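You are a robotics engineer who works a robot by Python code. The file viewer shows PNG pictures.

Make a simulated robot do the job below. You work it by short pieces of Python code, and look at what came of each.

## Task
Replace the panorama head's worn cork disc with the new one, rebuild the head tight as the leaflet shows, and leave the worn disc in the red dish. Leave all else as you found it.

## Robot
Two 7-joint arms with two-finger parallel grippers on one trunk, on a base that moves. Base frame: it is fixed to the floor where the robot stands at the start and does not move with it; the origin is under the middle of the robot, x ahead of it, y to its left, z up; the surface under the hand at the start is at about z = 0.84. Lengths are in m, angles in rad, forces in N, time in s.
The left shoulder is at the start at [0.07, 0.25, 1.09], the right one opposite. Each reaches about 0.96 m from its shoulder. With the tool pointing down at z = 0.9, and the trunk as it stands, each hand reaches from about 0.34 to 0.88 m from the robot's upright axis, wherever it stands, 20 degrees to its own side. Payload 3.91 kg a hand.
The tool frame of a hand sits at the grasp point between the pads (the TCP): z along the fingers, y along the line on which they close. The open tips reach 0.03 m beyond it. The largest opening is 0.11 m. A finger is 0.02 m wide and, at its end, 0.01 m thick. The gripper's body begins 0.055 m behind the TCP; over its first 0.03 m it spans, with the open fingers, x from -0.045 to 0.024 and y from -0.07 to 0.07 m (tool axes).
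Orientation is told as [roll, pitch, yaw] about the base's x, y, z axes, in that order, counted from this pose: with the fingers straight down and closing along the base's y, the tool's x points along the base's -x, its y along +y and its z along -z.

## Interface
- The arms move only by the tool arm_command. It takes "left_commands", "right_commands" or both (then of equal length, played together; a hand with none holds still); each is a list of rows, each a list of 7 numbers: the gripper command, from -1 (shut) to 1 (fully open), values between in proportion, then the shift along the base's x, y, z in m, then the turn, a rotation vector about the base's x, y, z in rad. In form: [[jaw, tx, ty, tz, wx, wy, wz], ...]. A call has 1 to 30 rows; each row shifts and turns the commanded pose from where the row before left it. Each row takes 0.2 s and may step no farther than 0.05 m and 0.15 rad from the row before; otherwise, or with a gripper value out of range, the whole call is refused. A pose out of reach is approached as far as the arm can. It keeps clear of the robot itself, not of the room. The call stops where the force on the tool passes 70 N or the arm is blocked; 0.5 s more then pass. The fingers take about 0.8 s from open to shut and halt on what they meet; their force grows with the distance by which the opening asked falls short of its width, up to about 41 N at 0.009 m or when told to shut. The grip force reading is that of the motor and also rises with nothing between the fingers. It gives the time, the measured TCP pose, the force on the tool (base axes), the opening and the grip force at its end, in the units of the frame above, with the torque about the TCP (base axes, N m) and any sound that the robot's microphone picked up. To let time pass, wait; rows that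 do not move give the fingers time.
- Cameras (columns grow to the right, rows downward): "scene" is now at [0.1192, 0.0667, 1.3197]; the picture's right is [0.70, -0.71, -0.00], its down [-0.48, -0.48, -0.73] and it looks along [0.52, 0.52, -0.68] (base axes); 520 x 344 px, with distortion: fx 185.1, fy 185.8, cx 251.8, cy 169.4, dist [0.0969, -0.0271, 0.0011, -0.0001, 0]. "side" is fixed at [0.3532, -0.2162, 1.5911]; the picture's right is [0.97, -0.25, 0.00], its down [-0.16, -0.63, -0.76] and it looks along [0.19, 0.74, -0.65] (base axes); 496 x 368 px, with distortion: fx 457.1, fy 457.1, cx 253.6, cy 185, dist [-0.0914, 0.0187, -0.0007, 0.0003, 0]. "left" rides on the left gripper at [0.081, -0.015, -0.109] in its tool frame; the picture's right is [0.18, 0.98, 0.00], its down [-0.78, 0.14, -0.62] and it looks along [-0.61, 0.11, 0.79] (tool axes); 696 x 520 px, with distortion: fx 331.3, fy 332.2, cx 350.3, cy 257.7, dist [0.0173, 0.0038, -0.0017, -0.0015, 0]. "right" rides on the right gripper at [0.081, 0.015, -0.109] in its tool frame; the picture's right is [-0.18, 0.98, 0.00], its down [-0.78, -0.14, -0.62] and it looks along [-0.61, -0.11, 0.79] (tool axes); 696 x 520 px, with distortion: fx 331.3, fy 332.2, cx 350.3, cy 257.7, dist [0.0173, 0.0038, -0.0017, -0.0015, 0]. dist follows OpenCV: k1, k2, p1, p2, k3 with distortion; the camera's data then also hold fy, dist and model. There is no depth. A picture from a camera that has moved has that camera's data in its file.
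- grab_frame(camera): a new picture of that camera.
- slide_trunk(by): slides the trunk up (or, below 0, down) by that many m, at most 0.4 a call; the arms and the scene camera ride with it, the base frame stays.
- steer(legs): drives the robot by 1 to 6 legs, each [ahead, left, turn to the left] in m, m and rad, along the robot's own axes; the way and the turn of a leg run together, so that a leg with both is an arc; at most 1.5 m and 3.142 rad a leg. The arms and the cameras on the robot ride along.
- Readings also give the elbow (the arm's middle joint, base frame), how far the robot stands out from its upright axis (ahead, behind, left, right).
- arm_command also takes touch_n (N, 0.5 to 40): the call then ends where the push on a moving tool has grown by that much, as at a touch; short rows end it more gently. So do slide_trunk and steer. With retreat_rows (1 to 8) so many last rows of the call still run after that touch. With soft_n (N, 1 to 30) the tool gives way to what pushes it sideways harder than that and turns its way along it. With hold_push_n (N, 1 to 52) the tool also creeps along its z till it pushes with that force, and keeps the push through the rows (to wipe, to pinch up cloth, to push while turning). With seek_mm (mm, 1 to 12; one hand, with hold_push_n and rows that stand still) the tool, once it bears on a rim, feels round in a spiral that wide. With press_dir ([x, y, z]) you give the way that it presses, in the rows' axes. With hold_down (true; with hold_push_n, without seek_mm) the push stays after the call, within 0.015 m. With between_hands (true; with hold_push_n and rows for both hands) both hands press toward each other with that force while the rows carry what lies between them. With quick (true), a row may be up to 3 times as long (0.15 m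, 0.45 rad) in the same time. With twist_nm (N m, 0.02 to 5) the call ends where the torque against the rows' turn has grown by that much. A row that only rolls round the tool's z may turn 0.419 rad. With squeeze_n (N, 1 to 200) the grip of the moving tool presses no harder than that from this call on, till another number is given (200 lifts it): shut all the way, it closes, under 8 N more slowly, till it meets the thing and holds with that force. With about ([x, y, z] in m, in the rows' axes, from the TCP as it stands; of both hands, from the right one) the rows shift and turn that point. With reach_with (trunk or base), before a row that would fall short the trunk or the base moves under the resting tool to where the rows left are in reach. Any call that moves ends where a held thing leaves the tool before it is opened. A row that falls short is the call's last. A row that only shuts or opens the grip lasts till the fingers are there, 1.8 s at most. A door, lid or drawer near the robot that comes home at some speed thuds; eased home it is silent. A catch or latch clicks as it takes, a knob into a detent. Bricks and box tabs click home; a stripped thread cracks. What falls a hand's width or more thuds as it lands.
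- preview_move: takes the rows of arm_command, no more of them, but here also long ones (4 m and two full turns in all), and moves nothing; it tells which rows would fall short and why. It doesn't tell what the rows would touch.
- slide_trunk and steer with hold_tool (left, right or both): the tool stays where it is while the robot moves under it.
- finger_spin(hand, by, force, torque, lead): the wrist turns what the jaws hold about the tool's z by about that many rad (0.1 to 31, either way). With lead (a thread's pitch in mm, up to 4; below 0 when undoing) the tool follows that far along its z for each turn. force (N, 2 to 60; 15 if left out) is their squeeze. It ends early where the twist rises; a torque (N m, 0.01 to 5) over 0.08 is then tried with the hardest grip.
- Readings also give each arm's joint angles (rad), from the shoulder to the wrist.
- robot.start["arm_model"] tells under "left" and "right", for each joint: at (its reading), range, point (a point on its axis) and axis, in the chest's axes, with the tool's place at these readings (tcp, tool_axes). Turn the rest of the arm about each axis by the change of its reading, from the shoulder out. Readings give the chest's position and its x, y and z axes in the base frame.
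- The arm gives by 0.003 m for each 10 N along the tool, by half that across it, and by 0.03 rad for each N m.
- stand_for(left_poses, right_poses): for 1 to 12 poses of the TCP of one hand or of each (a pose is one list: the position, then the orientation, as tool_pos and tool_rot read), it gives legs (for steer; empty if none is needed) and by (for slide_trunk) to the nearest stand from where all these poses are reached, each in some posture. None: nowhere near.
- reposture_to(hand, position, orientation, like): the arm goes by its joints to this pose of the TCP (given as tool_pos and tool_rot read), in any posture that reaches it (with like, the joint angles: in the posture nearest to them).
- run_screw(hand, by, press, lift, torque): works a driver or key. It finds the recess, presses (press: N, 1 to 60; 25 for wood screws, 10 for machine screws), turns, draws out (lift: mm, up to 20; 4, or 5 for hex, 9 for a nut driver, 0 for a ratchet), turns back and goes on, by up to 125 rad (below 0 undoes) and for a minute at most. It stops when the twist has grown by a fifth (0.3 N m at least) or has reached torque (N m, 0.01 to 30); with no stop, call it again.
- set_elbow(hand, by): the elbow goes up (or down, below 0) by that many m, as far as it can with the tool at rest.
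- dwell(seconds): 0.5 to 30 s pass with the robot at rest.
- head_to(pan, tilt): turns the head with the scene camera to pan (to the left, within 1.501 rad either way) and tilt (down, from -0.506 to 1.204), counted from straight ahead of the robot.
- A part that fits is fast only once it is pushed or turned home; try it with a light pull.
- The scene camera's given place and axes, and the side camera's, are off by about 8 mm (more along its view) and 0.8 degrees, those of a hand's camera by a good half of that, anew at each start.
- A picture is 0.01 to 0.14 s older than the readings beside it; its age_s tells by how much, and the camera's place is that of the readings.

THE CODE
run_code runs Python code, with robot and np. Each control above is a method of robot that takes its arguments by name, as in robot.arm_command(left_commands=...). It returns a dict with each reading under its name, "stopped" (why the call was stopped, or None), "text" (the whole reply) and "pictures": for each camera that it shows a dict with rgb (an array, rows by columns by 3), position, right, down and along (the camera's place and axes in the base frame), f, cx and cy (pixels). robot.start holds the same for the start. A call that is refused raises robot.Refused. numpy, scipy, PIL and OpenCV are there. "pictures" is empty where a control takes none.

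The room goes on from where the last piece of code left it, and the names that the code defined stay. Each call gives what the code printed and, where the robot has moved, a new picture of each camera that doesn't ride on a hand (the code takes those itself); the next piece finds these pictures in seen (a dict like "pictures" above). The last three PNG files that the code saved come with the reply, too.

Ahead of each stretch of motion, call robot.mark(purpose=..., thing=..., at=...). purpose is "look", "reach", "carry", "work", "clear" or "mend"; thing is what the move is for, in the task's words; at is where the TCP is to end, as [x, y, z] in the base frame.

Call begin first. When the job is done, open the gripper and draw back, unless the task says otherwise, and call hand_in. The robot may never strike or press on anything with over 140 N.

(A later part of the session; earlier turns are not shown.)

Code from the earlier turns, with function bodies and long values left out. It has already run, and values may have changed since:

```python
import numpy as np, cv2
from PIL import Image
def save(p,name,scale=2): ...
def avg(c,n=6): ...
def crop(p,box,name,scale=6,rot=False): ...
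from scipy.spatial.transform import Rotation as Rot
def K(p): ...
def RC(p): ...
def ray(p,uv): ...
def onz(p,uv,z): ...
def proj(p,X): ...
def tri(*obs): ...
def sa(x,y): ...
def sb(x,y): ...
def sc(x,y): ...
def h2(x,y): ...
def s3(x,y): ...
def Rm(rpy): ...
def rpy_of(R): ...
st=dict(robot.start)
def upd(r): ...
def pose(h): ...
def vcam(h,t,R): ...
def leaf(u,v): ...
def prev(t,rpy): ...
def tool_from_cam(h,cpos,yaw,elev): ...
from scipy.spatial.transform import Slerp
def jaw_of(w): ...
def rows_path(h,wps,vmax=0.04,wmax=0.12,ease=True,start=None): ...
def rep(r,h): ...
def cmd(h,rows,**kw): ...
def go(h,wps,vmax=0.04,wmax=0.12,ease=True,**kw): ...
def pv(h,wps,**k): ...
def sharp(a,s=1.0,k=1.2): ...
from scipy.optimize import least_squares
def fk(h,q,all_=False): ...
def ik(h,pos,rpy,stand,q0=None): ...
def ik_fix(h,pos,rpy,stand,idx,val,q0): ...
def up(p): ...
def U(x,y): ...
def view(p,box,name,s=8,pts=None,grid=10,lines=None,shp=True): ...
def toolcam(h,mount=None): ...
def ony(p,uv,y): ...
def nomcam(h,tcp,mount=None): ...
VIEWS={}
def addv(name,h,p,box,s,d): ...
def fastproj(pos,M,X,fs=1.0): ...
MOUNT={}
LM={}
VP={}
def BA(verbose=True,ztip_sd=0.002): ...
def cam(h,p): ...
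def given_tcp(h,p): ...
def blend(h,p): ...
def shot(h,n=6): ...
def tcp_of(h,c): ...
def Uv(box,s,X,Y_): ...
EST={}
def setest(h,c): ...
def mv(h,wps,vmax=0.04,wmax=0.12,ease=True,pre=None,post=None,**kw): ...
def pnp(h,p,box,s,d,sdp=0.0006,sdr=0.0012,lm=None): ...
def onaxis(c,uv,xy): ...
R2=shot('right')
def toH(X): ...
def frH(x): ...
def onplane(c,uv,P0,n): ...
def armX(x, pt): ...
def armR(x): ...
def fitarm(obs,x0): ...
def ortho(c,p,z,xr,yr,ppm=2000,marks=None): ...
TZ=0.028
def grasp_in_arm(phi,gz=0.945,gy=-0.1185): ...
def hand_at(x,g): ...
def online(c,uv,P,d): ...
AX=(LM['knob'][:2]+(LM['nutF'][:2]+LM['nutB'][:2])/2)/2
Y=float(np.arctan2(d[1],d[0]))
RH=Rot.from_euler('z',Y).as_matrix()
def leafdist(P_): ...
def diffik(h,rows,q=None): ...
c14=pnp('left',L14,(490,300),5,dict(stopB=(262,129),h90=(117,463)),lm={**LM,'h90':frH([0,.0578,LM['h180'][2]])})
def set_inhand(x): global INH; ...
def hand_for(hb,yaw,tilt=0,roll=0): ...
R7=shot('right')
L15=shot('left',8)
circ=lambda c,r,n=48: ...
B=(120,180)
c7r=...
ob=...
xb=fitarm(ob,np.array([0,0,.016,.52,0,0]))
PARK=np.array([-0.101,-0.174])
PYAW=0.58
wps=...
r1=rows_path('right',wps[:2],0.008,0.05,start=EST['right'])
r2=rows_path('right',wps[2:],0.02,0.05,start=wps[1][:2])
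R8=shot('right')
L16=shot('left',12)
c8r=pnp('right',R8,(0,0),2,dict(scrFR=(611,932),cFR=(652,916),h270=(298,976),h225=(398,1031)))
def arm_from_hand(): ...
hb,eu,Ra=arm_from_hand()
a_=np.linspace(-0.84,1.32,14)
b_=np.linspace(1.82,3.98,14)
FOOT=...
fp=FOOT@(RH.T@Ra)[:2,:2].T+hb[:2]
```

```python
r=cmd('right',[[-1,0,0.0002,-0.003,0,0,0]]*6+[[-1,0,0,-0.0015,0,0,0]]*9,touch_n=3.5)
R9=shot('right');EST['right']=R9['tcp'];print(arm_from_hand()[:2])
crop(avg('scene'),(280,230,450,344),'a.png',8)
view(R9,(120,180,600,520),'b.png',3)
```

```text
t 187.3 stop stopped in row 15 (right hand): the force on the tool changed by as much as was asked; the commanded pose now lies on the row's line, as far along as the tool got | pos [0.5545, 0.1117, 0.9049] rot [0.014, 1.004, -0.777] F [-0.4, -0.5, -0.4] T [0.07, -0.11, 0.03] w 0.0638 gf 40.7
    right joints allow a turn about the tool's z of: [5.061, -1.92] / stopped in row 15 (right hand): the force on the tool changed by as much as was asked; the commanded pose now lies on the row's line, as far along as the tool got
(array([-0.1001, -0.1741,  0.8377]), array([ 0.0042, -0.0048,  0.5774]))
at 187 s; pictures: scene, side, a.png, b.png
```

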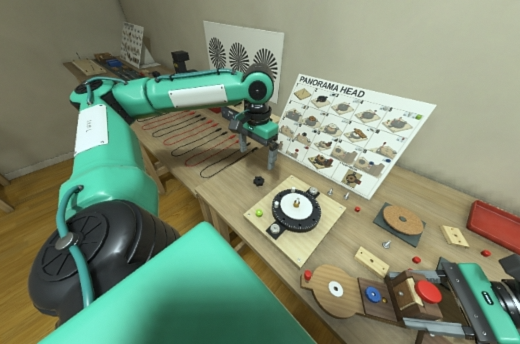

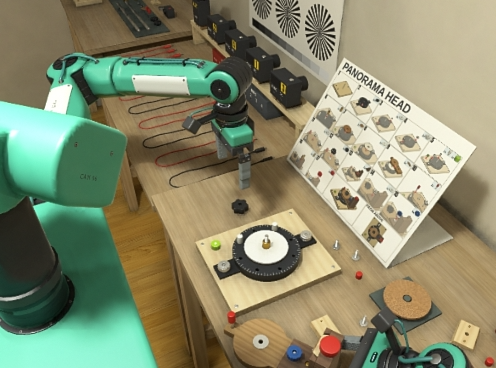

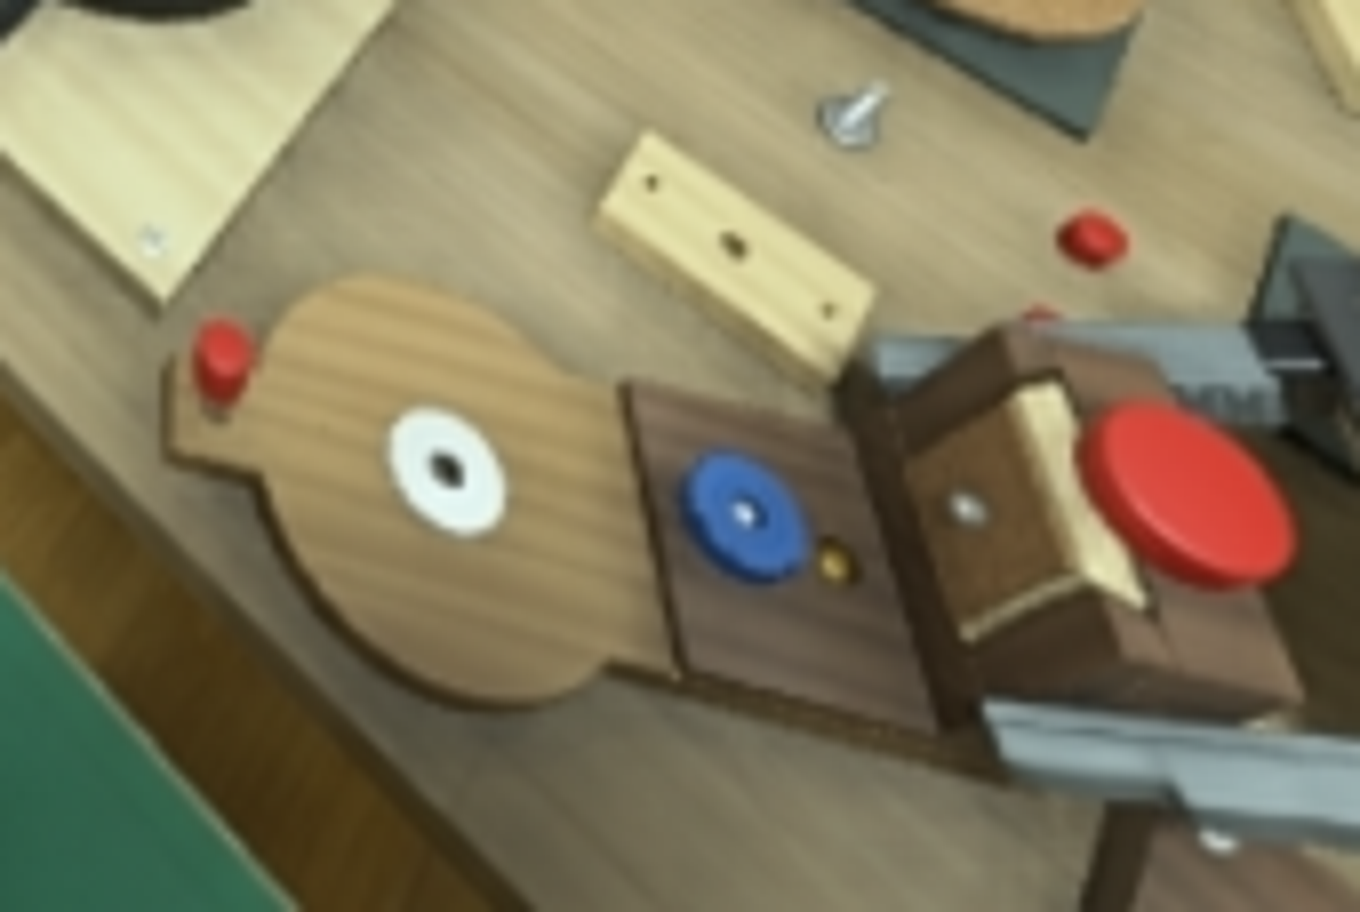

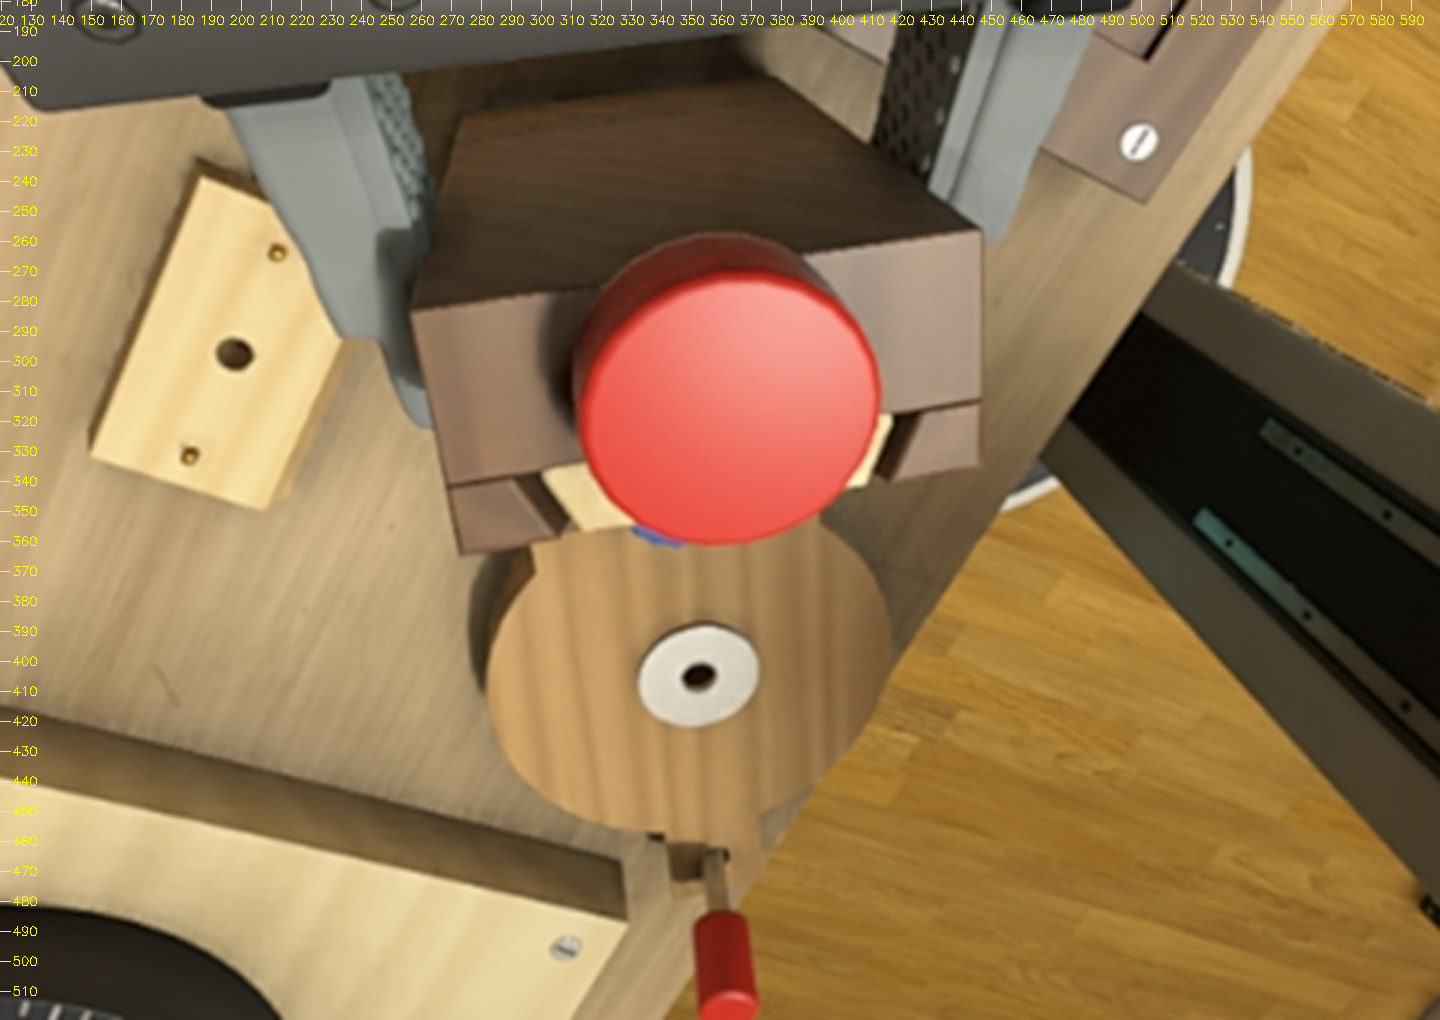

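```python
ARM_REST=R9['tcp'];t,R=EST['right']
W=frH([0.0,-0.25,1.04])
robot.mark(purpose='clear',thing='arm with bracket',at=list(map(float,W)))
cmd('right',[[jaw_of(0.084),0,0,0,0,0,0]])
wps=[(t+[0,0,0.075],R,jaw_of(0.09)),(t+[0,0.005,0.11],Slerp([0,1],Rot.from_matrix([R,Rm([0,0,Y])]))(0.2).as_matrix(),jaw_of(0.1)),(W,[0,0,Y],1.0)]
rows=rows_path('right',wps,0.03,0.13,start=EST['right']);print(len(rows),diffik('right',rows)[-1]);print(robot.preview_move(right_commands=rows)['text'])
cmd('right',rows);print(st['right_elbow'],st['right_joint angles'])
R10=shot('right',10);crop(R10,(0,0,696,520),'a.png',2,True)
```

```text
t 187.9 stop None | pos [0.554, 0.1122, 0.9046] rot [0.012, 0.996, -0.774] F [0.7, 0.1, -0.9] T [0.01, 0.01, -0.01] w 0.0837 gf 0.1
    right joints allow a turn about the tool's z of: [5.061, -1.92]
15 (array([ 2.07,  0.45, -1.7 ,  2.03, -1.14,  1.46, -1.62]), array([ 0.614, -0.222,  1.265]))
every row is in reach
t 191.3 stop None | pos [0.5779, 0.1471, 1.0404] rot [-0.008, -0.006, 0.205] F [0.7, -1.0, -0.6] T [0.0, 0.0, 0.0] w 0.1092 gf 0.2
    right joints allow a turn about the tool's z of: [5.411, -1.396]
[0.6155, -0.2179, 1.2638] [2.063, 0.452, -1.7, 2.028, -1.141, 1.473, -1.618]
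at 191 s; pictures: scene, side, a.png
```

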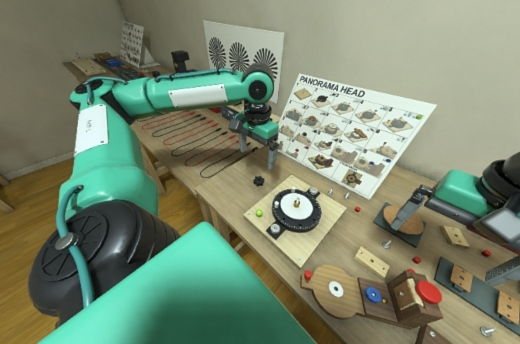

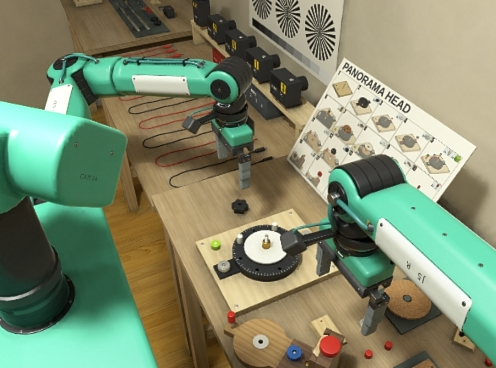

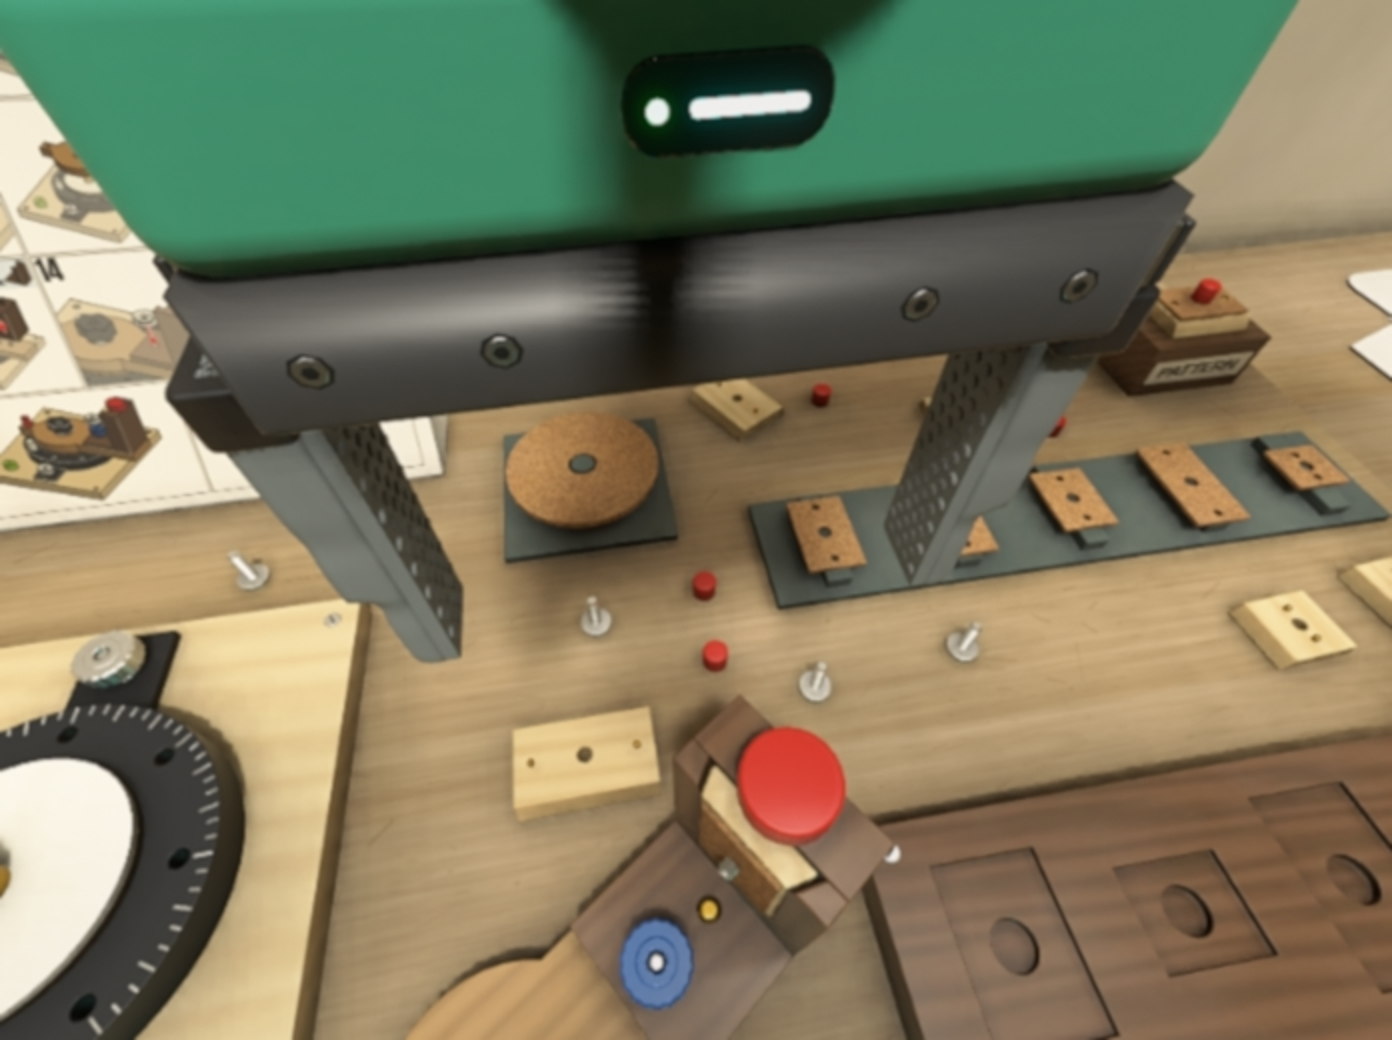

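```python
R10b=shot('right',20);L17=shot('left',20)
def gam(p,g=0.55):
    q=dict(p);q['rgb']=(255*(p['rgb']/255.)**g).astype(np.uint8);return q
view(gam(R10b),(0,340,130,520),'a.png',8)
view(gam(L17),(500,310,696,520),'b.png',7)
view(gam(R8),(20,460,230,520),'c.png',7)
```

```text
at 191 s; pictures: a.png, b.png, c.png
```

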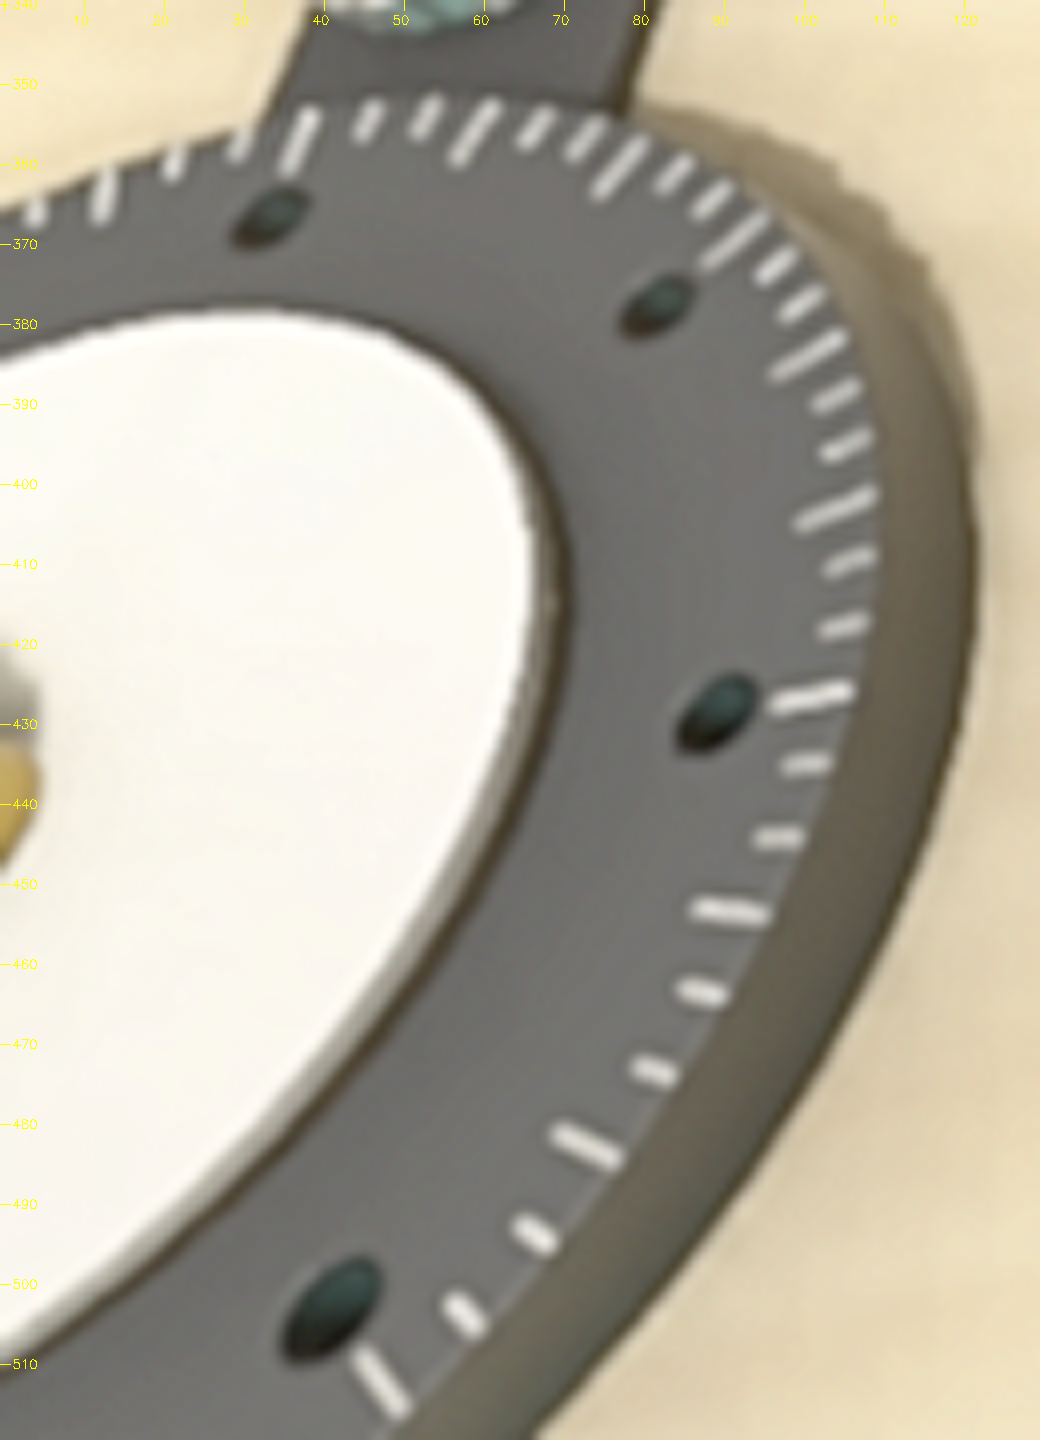

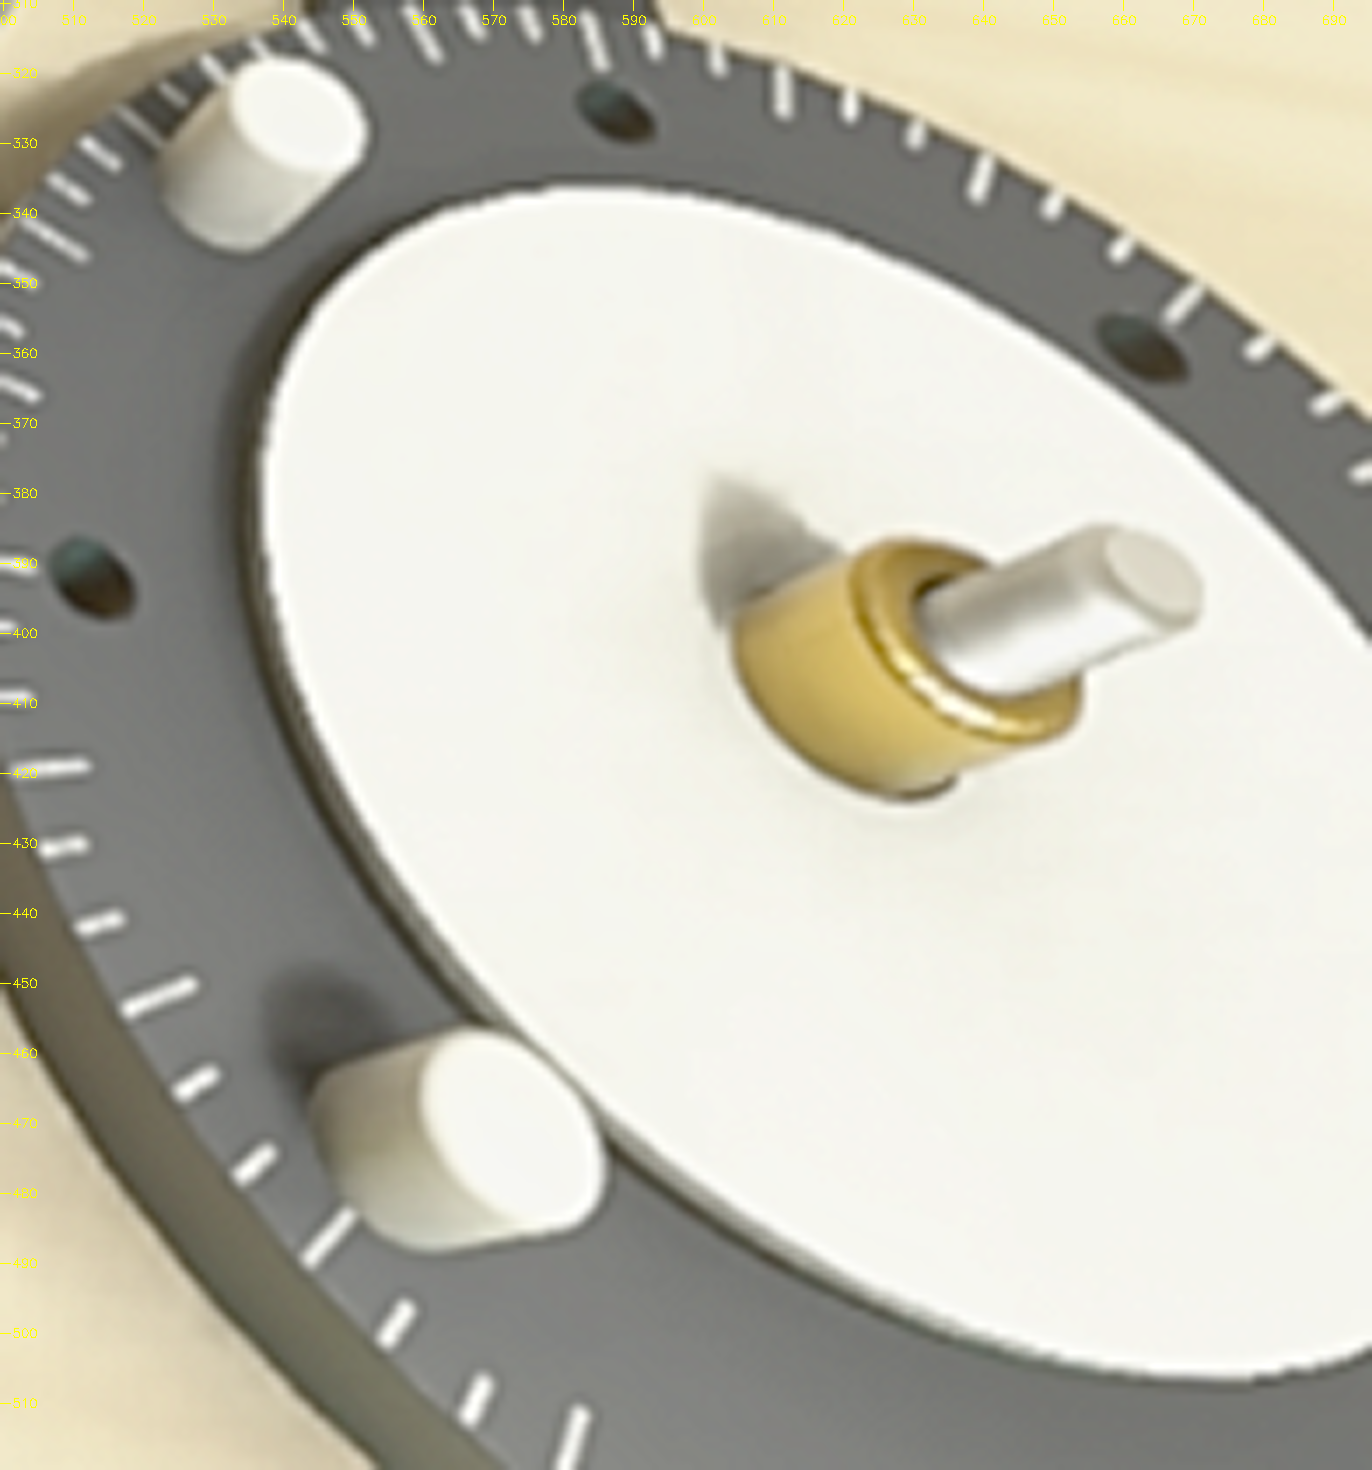

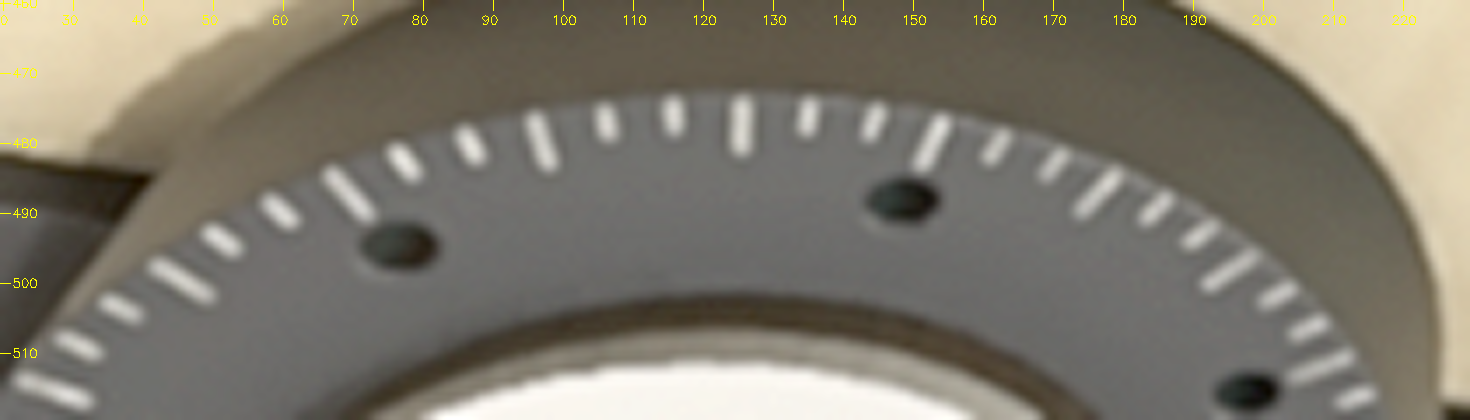

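```python
ZP=LM['h180'][2]
for k,a in dict(h0=0,h90=90,h315=315).items(): LM[k]=frH([.0578*np.cos(np.radians(a)),.0578*np.sin(np.radians(a)),ZP])
c17=pnp('left',L17,(500,310),7,dict(stopB=(300,115),h90=(94,578),h0=(616,112),h315=(1142,349),stopF=(511,1130)))
print('stud tip',onaxis(c17,Uv((500,310),7,1153,578),AX),'bush top',onaxis(c17,Uv((500,310),7,967,636),AX))
setest('left',c17)
robot.mark(purpose='reach',thing='white disc',at=list(map(float,frH([0,0,ZP+.0035+TZ]))))
mv('left',[(frH([0,0.05,0.98]),[0,0,Y],jaw_of(0.106)),(frH([0,0.005,0.96]),[0,0,Y],jaw_of(0.104)),(frH([0,0,0.922]),[0,0,Y],jaw_of(0.102))],vmax=0.03)
L18=shot('left',10);c18=cam('left',L18)
HK=['h0','h90','h180','h225','h270','h315','stopF','stopB','nutB','scrBL','scrBR','studtip']
view(L18,(170,170,530,470),'a.png',4,proj(c18,[LM[k] for k in HK]),lines=[proj(c18,circ(frH([0,0,ZP+.006]),.045))])
```

```text
pnp d [ 0.  -0.7  1.  -0.7  0.1  1.4] res [ 0.3  0.2  0.  -0.1 -0.1  0.   0.2  0.3 -0.5 -0.2] tcp [0.4964 0.5543 0.9915] [-0.0018  0.0013  0.2033]
stud tip [0.5283 0.3919 0.9179] bush top [0.529  0.3925 0.8997]
t 193.6 stop None | pos [0.5279, 0.3916, 0.9226] rot [-0.001, -0.002, 0.206] F [0.7, 0.6, 0.5] T [0.01, 0.01, 0.02] w 0.1038 gf 0.1
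    left joints allow a turn about the tool's z of: [4.189, -1.571]
at 194 s; pictures: scene, side, a.png
```

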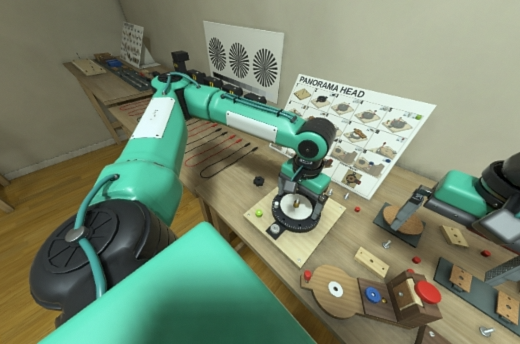

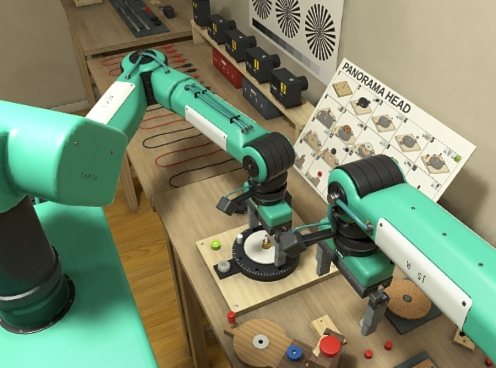

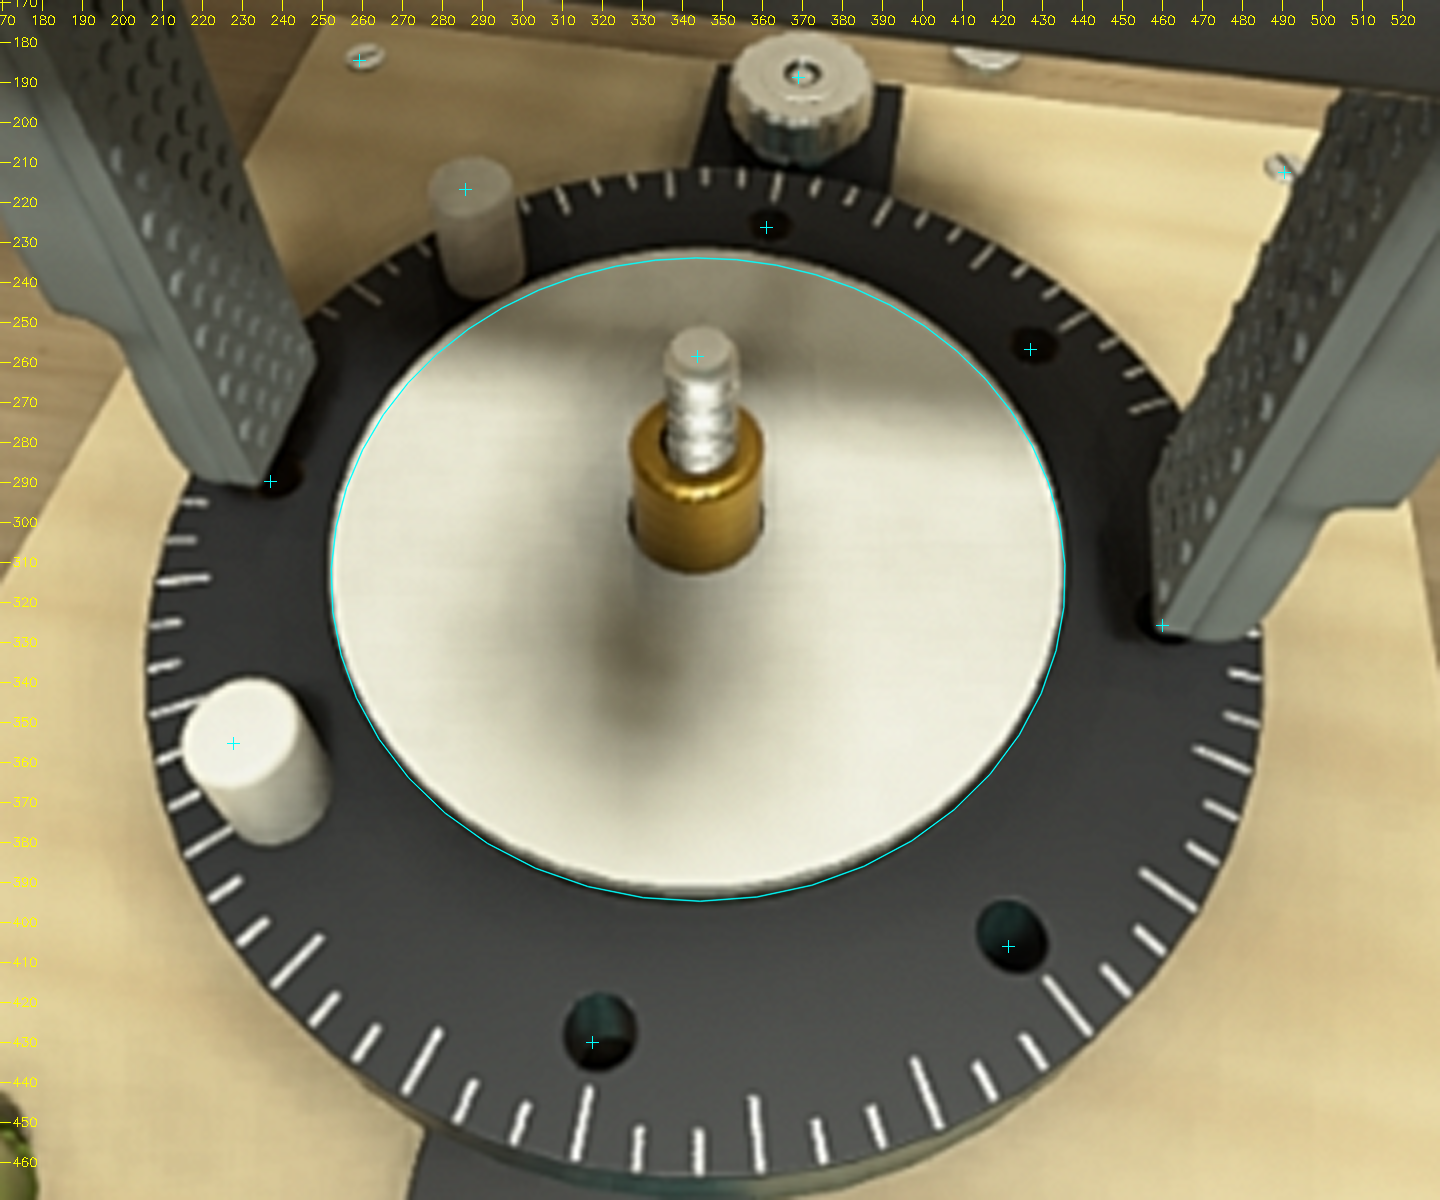

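```python
from scipy import ndimage as ndi
TR_={'s':0.0687,'l':0.0668}
def ticks(p,c):
    g=cv2.cvtColor(p['rgb'],cv2.COLOR_RGB2GRAY).astype(np.float32);out=[]
    rr=np.arange(0.0612,0.07201,0.0002);tt=np.arange(-0.0028,0.00281,0.0002)
    for i in range(72):
        a=np.radians(5*i);er=np.array([np.cos(a),np.sin(a)]);et=np.array([-er[1],er[0]]);lg=i%3==0
        r_=rr[rr>0.0622] if lg else rr[rr>0.0645]
        G=r_[:,None,None]*er+tt[None,:,None]*et;X=frH(np.c_[G.reshape(-1,2),np.full(G.size//2,ZP)])
        uv=fastproj(np.array(c['position']),RC(c),X).reshape(len(r_),len(tt),2).astype(np.float32)
        if uv.min()<2 or uv[...,0].max()>693 or uv[...,1].max()>517: continue
        I=cv2.remap(g,uv[...,0],uv[...,1],cv2.INTER_CUBIC);I=I-np.median(np.c_[I[:,:4],I[:,-4:]],axis=1)[:,None]
        raw=cv2.remap(g,uv[...,0],uv[...,1],cv2.INTER_LINEAR);side=np.c_[raw[:-6,:3],raw[:-6,-3:]]
        if side.max()>115 or side.std()>12 or I.max()<28: continue
        lab,n=ndi.label(I>I.max()*.45);m=lab==lab.flat[I.argmax()];ar=m.sum()*.04
        if not((4.5<ar<14) if lg else (2.2<ar<8)): continue
        ii,jj=np.nonzero(m);w=np.minimum(I[m],I.max()*.7)-I.max()*.35;rc=(r_[ii]*w).sum()/w.sum();tc=(tt[jj]*w).sum()/w.sum()
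        out.append((i,rc,tc,fastproj(np.array(c['position']),RC(c),frH([[*(rc*er+tc*et),ZP]]))[0]))
    return out
for n in ['L3','L4','L5','L6','L7','L9','L11','L13','R3']:
    T=ticks(VIEWS[n][1],VP[n])
    if T: print(n,len(T),np.mean([t[1] for t in T if t[0]%3]).round(5),np.mean([t[1] for t in T if t[0]%3==0]).round(5),np.mean([t[2] for t in T]).round(5),np.std([t[2] for t in T]).round(5))
def locate(h,p,c0=None,sdp=0.001,sdr=0.001,quiet=False):
    m=MOUNT[h];t0,R0_=p['tcp'];c=c0 or cam(h,p)
    for it in range(3):
        T=ticks(p,c);uv=np.array([t[3] for t in T]);X=frH([[*(TR_['s' if t[0]%3 else 'l']*np.array([np.cos(np.radians(5*t[0])),np.sin(np.radians(5*t[0]))])),ZP] for t in T])
        def f(x):
            R=Rot.from_rotvec(x[3:]).as_matrix()@R0_;t=t0+x[:3]
            return np.r_[(fastproj(t+R@m[0],m[1]@R.T,X)-uv).ravel()/.4,x[:3]/sdp,x[3:]/sdr]
        s_=least_squares(f,np.zeros(6),x_scale=.001,loss='soft_l1',f_scale=1.5);x=s_.x
        c=nomcam(h,(t0+x[:3],Rot.from_rotvec(x[3:]).as_matrix()@R0_),m)
    t,r=tcp_of(h,c);R=Rm(r);tip=toH(t+R[:,2]*TZ)-[0,0,ZP]
    if not quiet: print('ticks',len(T),'rms',(np.sqrt(np.mean(s_.fun[:-6]**2))*.4).round(2),'d',(x*1000).round(1),'tcp',t,r,'tip in head mm',(tip*1000).round(2))
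    return c
```

```text
L3 10 0.0675 0.06607 2e-05 7e-05
L4 9 0.06736 0.06592 -3e-05 6e-05
L5 6 0.06732 0.06804 0.0003 0.00053
L6 6 0.06739 0.06604 -2e-05 5e-05
L7 10 0.06737 0.06603 -0.00019 0.00011
L9 4 0.0673 0.06602 0.00016 5e-05
L11 5 0.06743 0.06592 -4e-05 3e-05
L13 23 0.06745 0.06614 -0.00019 0.00013
at 194 s; pictures: none, as the robot has not moved
```

```python
def ticks(p,c):
    g=cv2.cvtColor(p['rgb'],cv2.COLOR_RGB2GRAY).astype(np.float32);out=[]
    rr=np.arange(0.0612,0.07061,0.0002);tt=np.arange(-0.0028,0.00281,0.0002)
    for i in range(72):
        a=np.radians(5*i);er=np.array([np.cos(a),np.sin(a)]);et=np.array([-er[1],er[0]]);lg=i%3==0
        r_=rr if lg else rr[rr>0.0635]
        G=r_[:,None,None]*er+tt[None,:,None]*et;X=frH(np.c_[G.reshape(-1,2),np.full(G.size//2,ZP)])
        uv=fastproj(np.array(c['position']),RC(c),X).reshape(len(r_),len(tt),2).astype(np.float32)
        if uv.min()<2 or uv[...,0].max()>693 or uv[...,1].max()>517: continue
        raw=cv2.remap(g,uv[...,0],uv[...,1],cv2.INTER_CUBIC);I=raw-np.median(np.c_[raw[:,:4],raw[:,-4:]],axis=1)[:,None]
        side=np.c_[raw[:-9,:3],raw[:-9,-3:]]
        if side.max()>120 or side.std()>12 or I[:-5].max()<25: continue
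        mx=I[:-5].max();lab,n=ndi.label(I>mx*.45);m=lab==lab[np.unravel_index(I[:-5].argmax(),I[:-5].shape)];ar=m.sum()*.04
        if not((4.5<ar<15) if lg else (2.2<ar<9)): continue
        ii,jj=np.nonzero(m);w=np.minimum(I[m],mx*.7)-mx*.35;rc=(r_[ii]*w).sum()/w.sum();tc=(tt[jj]*w).sum()/w.sum()
        out.append((i,rc,tc,fastproj(np.array(c['position']),RC(c),frH([[*(rc*er+tc*et),ZP]]))[0]))
    return out
S_=[];L_=[]
for n in ['L3','L4','L5','L6','L7','L9','L11','L13','R3']:
    T=ticks(VIEWS[n][1],VP[n]);S_+=[t[1] for t in T if t[0]%3];L_+=[t[1] for t in T if t[0]%3==0]
    if T: print(n,len(T),np.median([t[1] for t in T if t[0]%3]).round(5),np.median([t[1] for t in T if t[0]%3==0]).round(5),np.mean([t[2] for t in T]).round(5),np.std([t[2] for t in T]).round(5))
TR_={'s':np.median(S_),'l':np.median(L_)};print(TR_)
c18=pnp('left',L18,(170,170),4,dict(h180=(600,1031),h225=(1012,935),h315=(1036,344),h0=(769,224),nutB=(802,73),stopF=(241,731),stopB=(470,187),scrBL=(364,56)))
c18=locate('left',L18,c18)
def edgefit(p,c,cen,r0,z,arcs=None,dark_out=True,span=0.003,fixr=None):
    g=cv2.cvtColor(p['rgb'],cv2.COLOR_RGB2GRAY).astype(np.float32);pts=[]
    for a in np.radians(arcs if arcs is not None else np.arange(0,360,6)):
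        rr=np.arange(r0-span,r0+span,0.0001);G=np.array(cen)[:2]+rr[:,None]*[np.cos(a),np.sin(a)]
        uv=fastproj(np.array(c['position']),RC(c),frH(np.c_[G,np.full(len(G),z)])).astype(np.float32)
        I=cv2.remap(g,uv[None,:,0],uv[None,:,1],cv2.INTER_CUBIC)[0];d=ndi.gaussian_filter1d(I,3,order=1)*(-1 if dark_out else 1);pts.append(G[d.argmax()])
    pts=np.array(pts)
    s=least_squares(lambda x:np.r_[(np.linalg.norm(pts-x[:2],axis=1)-x[2])/.0002,0 if fixr is None else (x[2]-fixr)/1e-5],[*cen[:2],r0],loss='cauchy',x_scale=.001)
    return (s.x*1000).round(2),(np.median(abs(s.fun))*.2).round(2)
for z in (.005,.006,.007):
    print(z,edgefit(L18,c18,(0,0),.045,ZP+z),edgefit(L17,locate('left',L17,c17,quiet=True),(0,0),.045,ZP+z,np.r_[-70:120:6,150:215:6]))
```

```text
L3 42 0.06735 0.06585 -1e-05 9e-05
L4 26 0.06732 0.06592 -6e-05 7e-05
L5 24 0.06733 0.0659 0.0 6e-05
L6 24 0.06738 0.06592 -4e-05 7e-05
L7 29 0.06734 0.066 -0.00019 0.00016
L9 31 0.06734 0.06603 -3e-05 0.00017
L11 33 0.06734 0.06589 -0.00015 0.0001
L13 22 0.06742 0.06602 -0.00019 0.00013
R3 12 0.06723 0.06636 -1e-05 0.00069
{'s': np.float64(0.06734467770325812), 'l': np.float64(0.06595903977963166)}
pnp d [-1.3  0.2  0.   0.  -0.3  0.4] res [ 0.2  0.1 -0.  -0.1  0.5  0.2 -0.3  0.3 -0.  -0.1 -0.1 -0.6 -0.2  0.7 -0.  -0.3] tcp [0.527  0.3914 0.9223] [-0.0015 -0.0012  0.2061]
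ticks 53 rms 0.19 d [-1.3  0.2  0.4 -0.6 -0.1  0.2] tcp [0.527  0.3914 0.9227] [-0.0021 -0.001   0.2059] tip in head mm [-1.64 -0.42 16.21]
0.005 (array([ 1.12,  1.07, 45.68]), np.float64(0.05)) (array([ 0.71, -0.71, 45.49]), np.float64(0.04))
0.006 (array([ 0.5 ,  0.93, 45.37]), np.float64(0.06)) (array([ 0.3 , -0.01, 45.27]), np.float64(0.06))
0.007 (array([-0.1 ,  0.8 , 45.05]), np.float64(0.06)) (array([-0.08,  0.7 , 45.04]), np.float64(0.06))
at 194 s; pictures: none, as the robot has not moved
```

```python
def rimprofile(p,c,cen,r,angs,zs):
    g=p['rgb'].astype(np.float32);out=[]
    for a in np.radians(angs):
        X=frH(np.c_[np.full(len(zs),cen[0]+r*np.cos(a)),np.full(len(zs),cen[1]+r*np.sin(a)),ZP+zs]);uv=fastproj(np.array(c['position']),RC(c),X).astype(np.float32)
        out.append(cv2.remap(g,uv[None,:,0],uv[None,:,1],cv2.INTER_CUBIC)[0])
    return np.mean(out,0)
c8b=locate('right',R8,c8r,sdp=.002);c10=pnp('right',R10b,(0,340),8,dict(h0=(271,219),h315=(659,306),h270=(717,714),h225=(332,1310)),sdp=.0015);c10=locate('right',R10b,c10)
zs=np.arange(-.003,.0101,.0005)
a=rimprofile(R8,c8b,(-.0001,.00075),.045,np.arange(275,300,2),zs);b=rimprofile(R10b,c10,(-.0001,.00075),.045,np.arange(235,275,2),zs)
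for z,u,v in zip(zs,a,b): print(round(z*1000,1),u.round(),v.round())
```

```text
ticks 24 rms 0.15 d [-0.6  3.2 -0.2 -0.4  0.5 -0. ] tcp [0.5544 0.1116 0.933 ] [ 0.0053  0.9986 -0.7819] tip in head mm [ -44.35 -260.21   39.35]
pnp d [ 0.   0.5 -0.  -0.1  0.2 -0.6] res [-0.4  0.1  0.2 -0.   0.  -0.1  0.2  0. ] tcp [0.5784 0.1477 1.0407] [-0.0084 -0.0056  0.2047]
ticks 24 rms 0.22 d [ 0.2  0.9 -0.5 -0.6  0.4 -1.2] tcp [0.5786 0.1482 1.0402] [-0.0088 -0.0052  0.204 ] tip in head mm [  -0.22 -249.22  133.71]
-3.0 [53. 53. 51.] [55. 54. 52.]
-2.5 [53. 52. 50.] [54. 54. 51.]
-2.0 [52. 51. 50.] [54. 54. 51.]
-1.5 [52. 51. 50.] [54. 53. 50.]
-1.0 [51. 50. 48.] [53. 51. 48.]
-0.5 [46. 45. 43.] [50. 48. 45.]
0.0 [38. 36. 33.] [46. 43. 39.]
0.5 [28. 25. 21.] [41. 37. 32.]
1.0 [23. 19. 13.] [36. 31. 25.]
1.5 [23. 18. 11.] [32. 27. 20.]
2.0 [24. 19. 11.] [31. 26. 17.]
2.5 [25. 19. 11.] [34. 28. 19.]
3.0 [29. 23. 14.] [42. 37. 26.]
3.5 [43. 36. 26.] [56. 50. 39.]
4.0 [62. 55. 44.] [73. 67. 55.]
4.5 [78. 72. 59.] [89. 83. 70.]
5.0 [85. 79. 65.] [101.  96.  82.]
5.5 [86. 80. 66.] [110. 105.  91.]
6.0 [92. 85. 72.] [124. 118. 104.]
6.5 [120. 114. 101.] [145. 139. 125.]
7.0 [170. 164. 152.] [174. 169. 155.]
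7.5 [217. 211. 200.] [205. 199. 186.]
8.0 [241. 235. 224.] [230. 224. 211.]
8.5 [246. 240. 229.] [243. 238. 225.]
9.0 [246. 239. 228.] [249. 243. 230.]
9.5 [245. 239. 227.] [250. 244. 231.]
10.0 [246. 240. 227.] [249. 244. 231.]
at 194 s; pictures: none, as the robot has not moved
```

```python
def hrow(j,dx=0,dy=0,dz=0,w=(0,0,0)): return [j,*map(float,RH@np.array([dx,dy,dz])),*map(float,w)]
j=jaw_of(0.100)
cmd('left',[hrow(j,.0008,.0005,-.005,(.001,.0005,0))]*2+[hrow(j,0,0,-.003)]+[hrow(j,0,0,-.001)]*7,touch_n=2)
L19=shot('left',8);c19=locate('left',L19)
view(L19,(170,170,530,470),'a.png',4)
```

```text
t 195.3 stop stopped in row 6 (left hand): the force on the tool changed by as much as was asked; the commanded pose now lies on the row's line, as far along as the tool got | pos [0.5295, 0.3937, 0.9082] rot [-0.001, 0.0, 0.206] F [0.3, 0.5, -0.2] T [-0.01, 0.01, -0.04] w 0.0995 gf 0.1
    left joints allow a turn about the tool's z of: [4.189, -1.571] / stopped in row 6 (left hand): the force on the tool changed by as much as was asked; the commanded pose now lies on the row's line, as far along as the tool got
ticks 51 rms 0.63 d [-0.2 -0.3  0.6 -0.7 -0.7 -0. ] tcp [0.5299 0.3929 0.9084] [-0.0021  0.0007  0.2061] tip in head mm [1.46 0.46 1.91]
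at 195 s; pictures: scene, side, a.png
```

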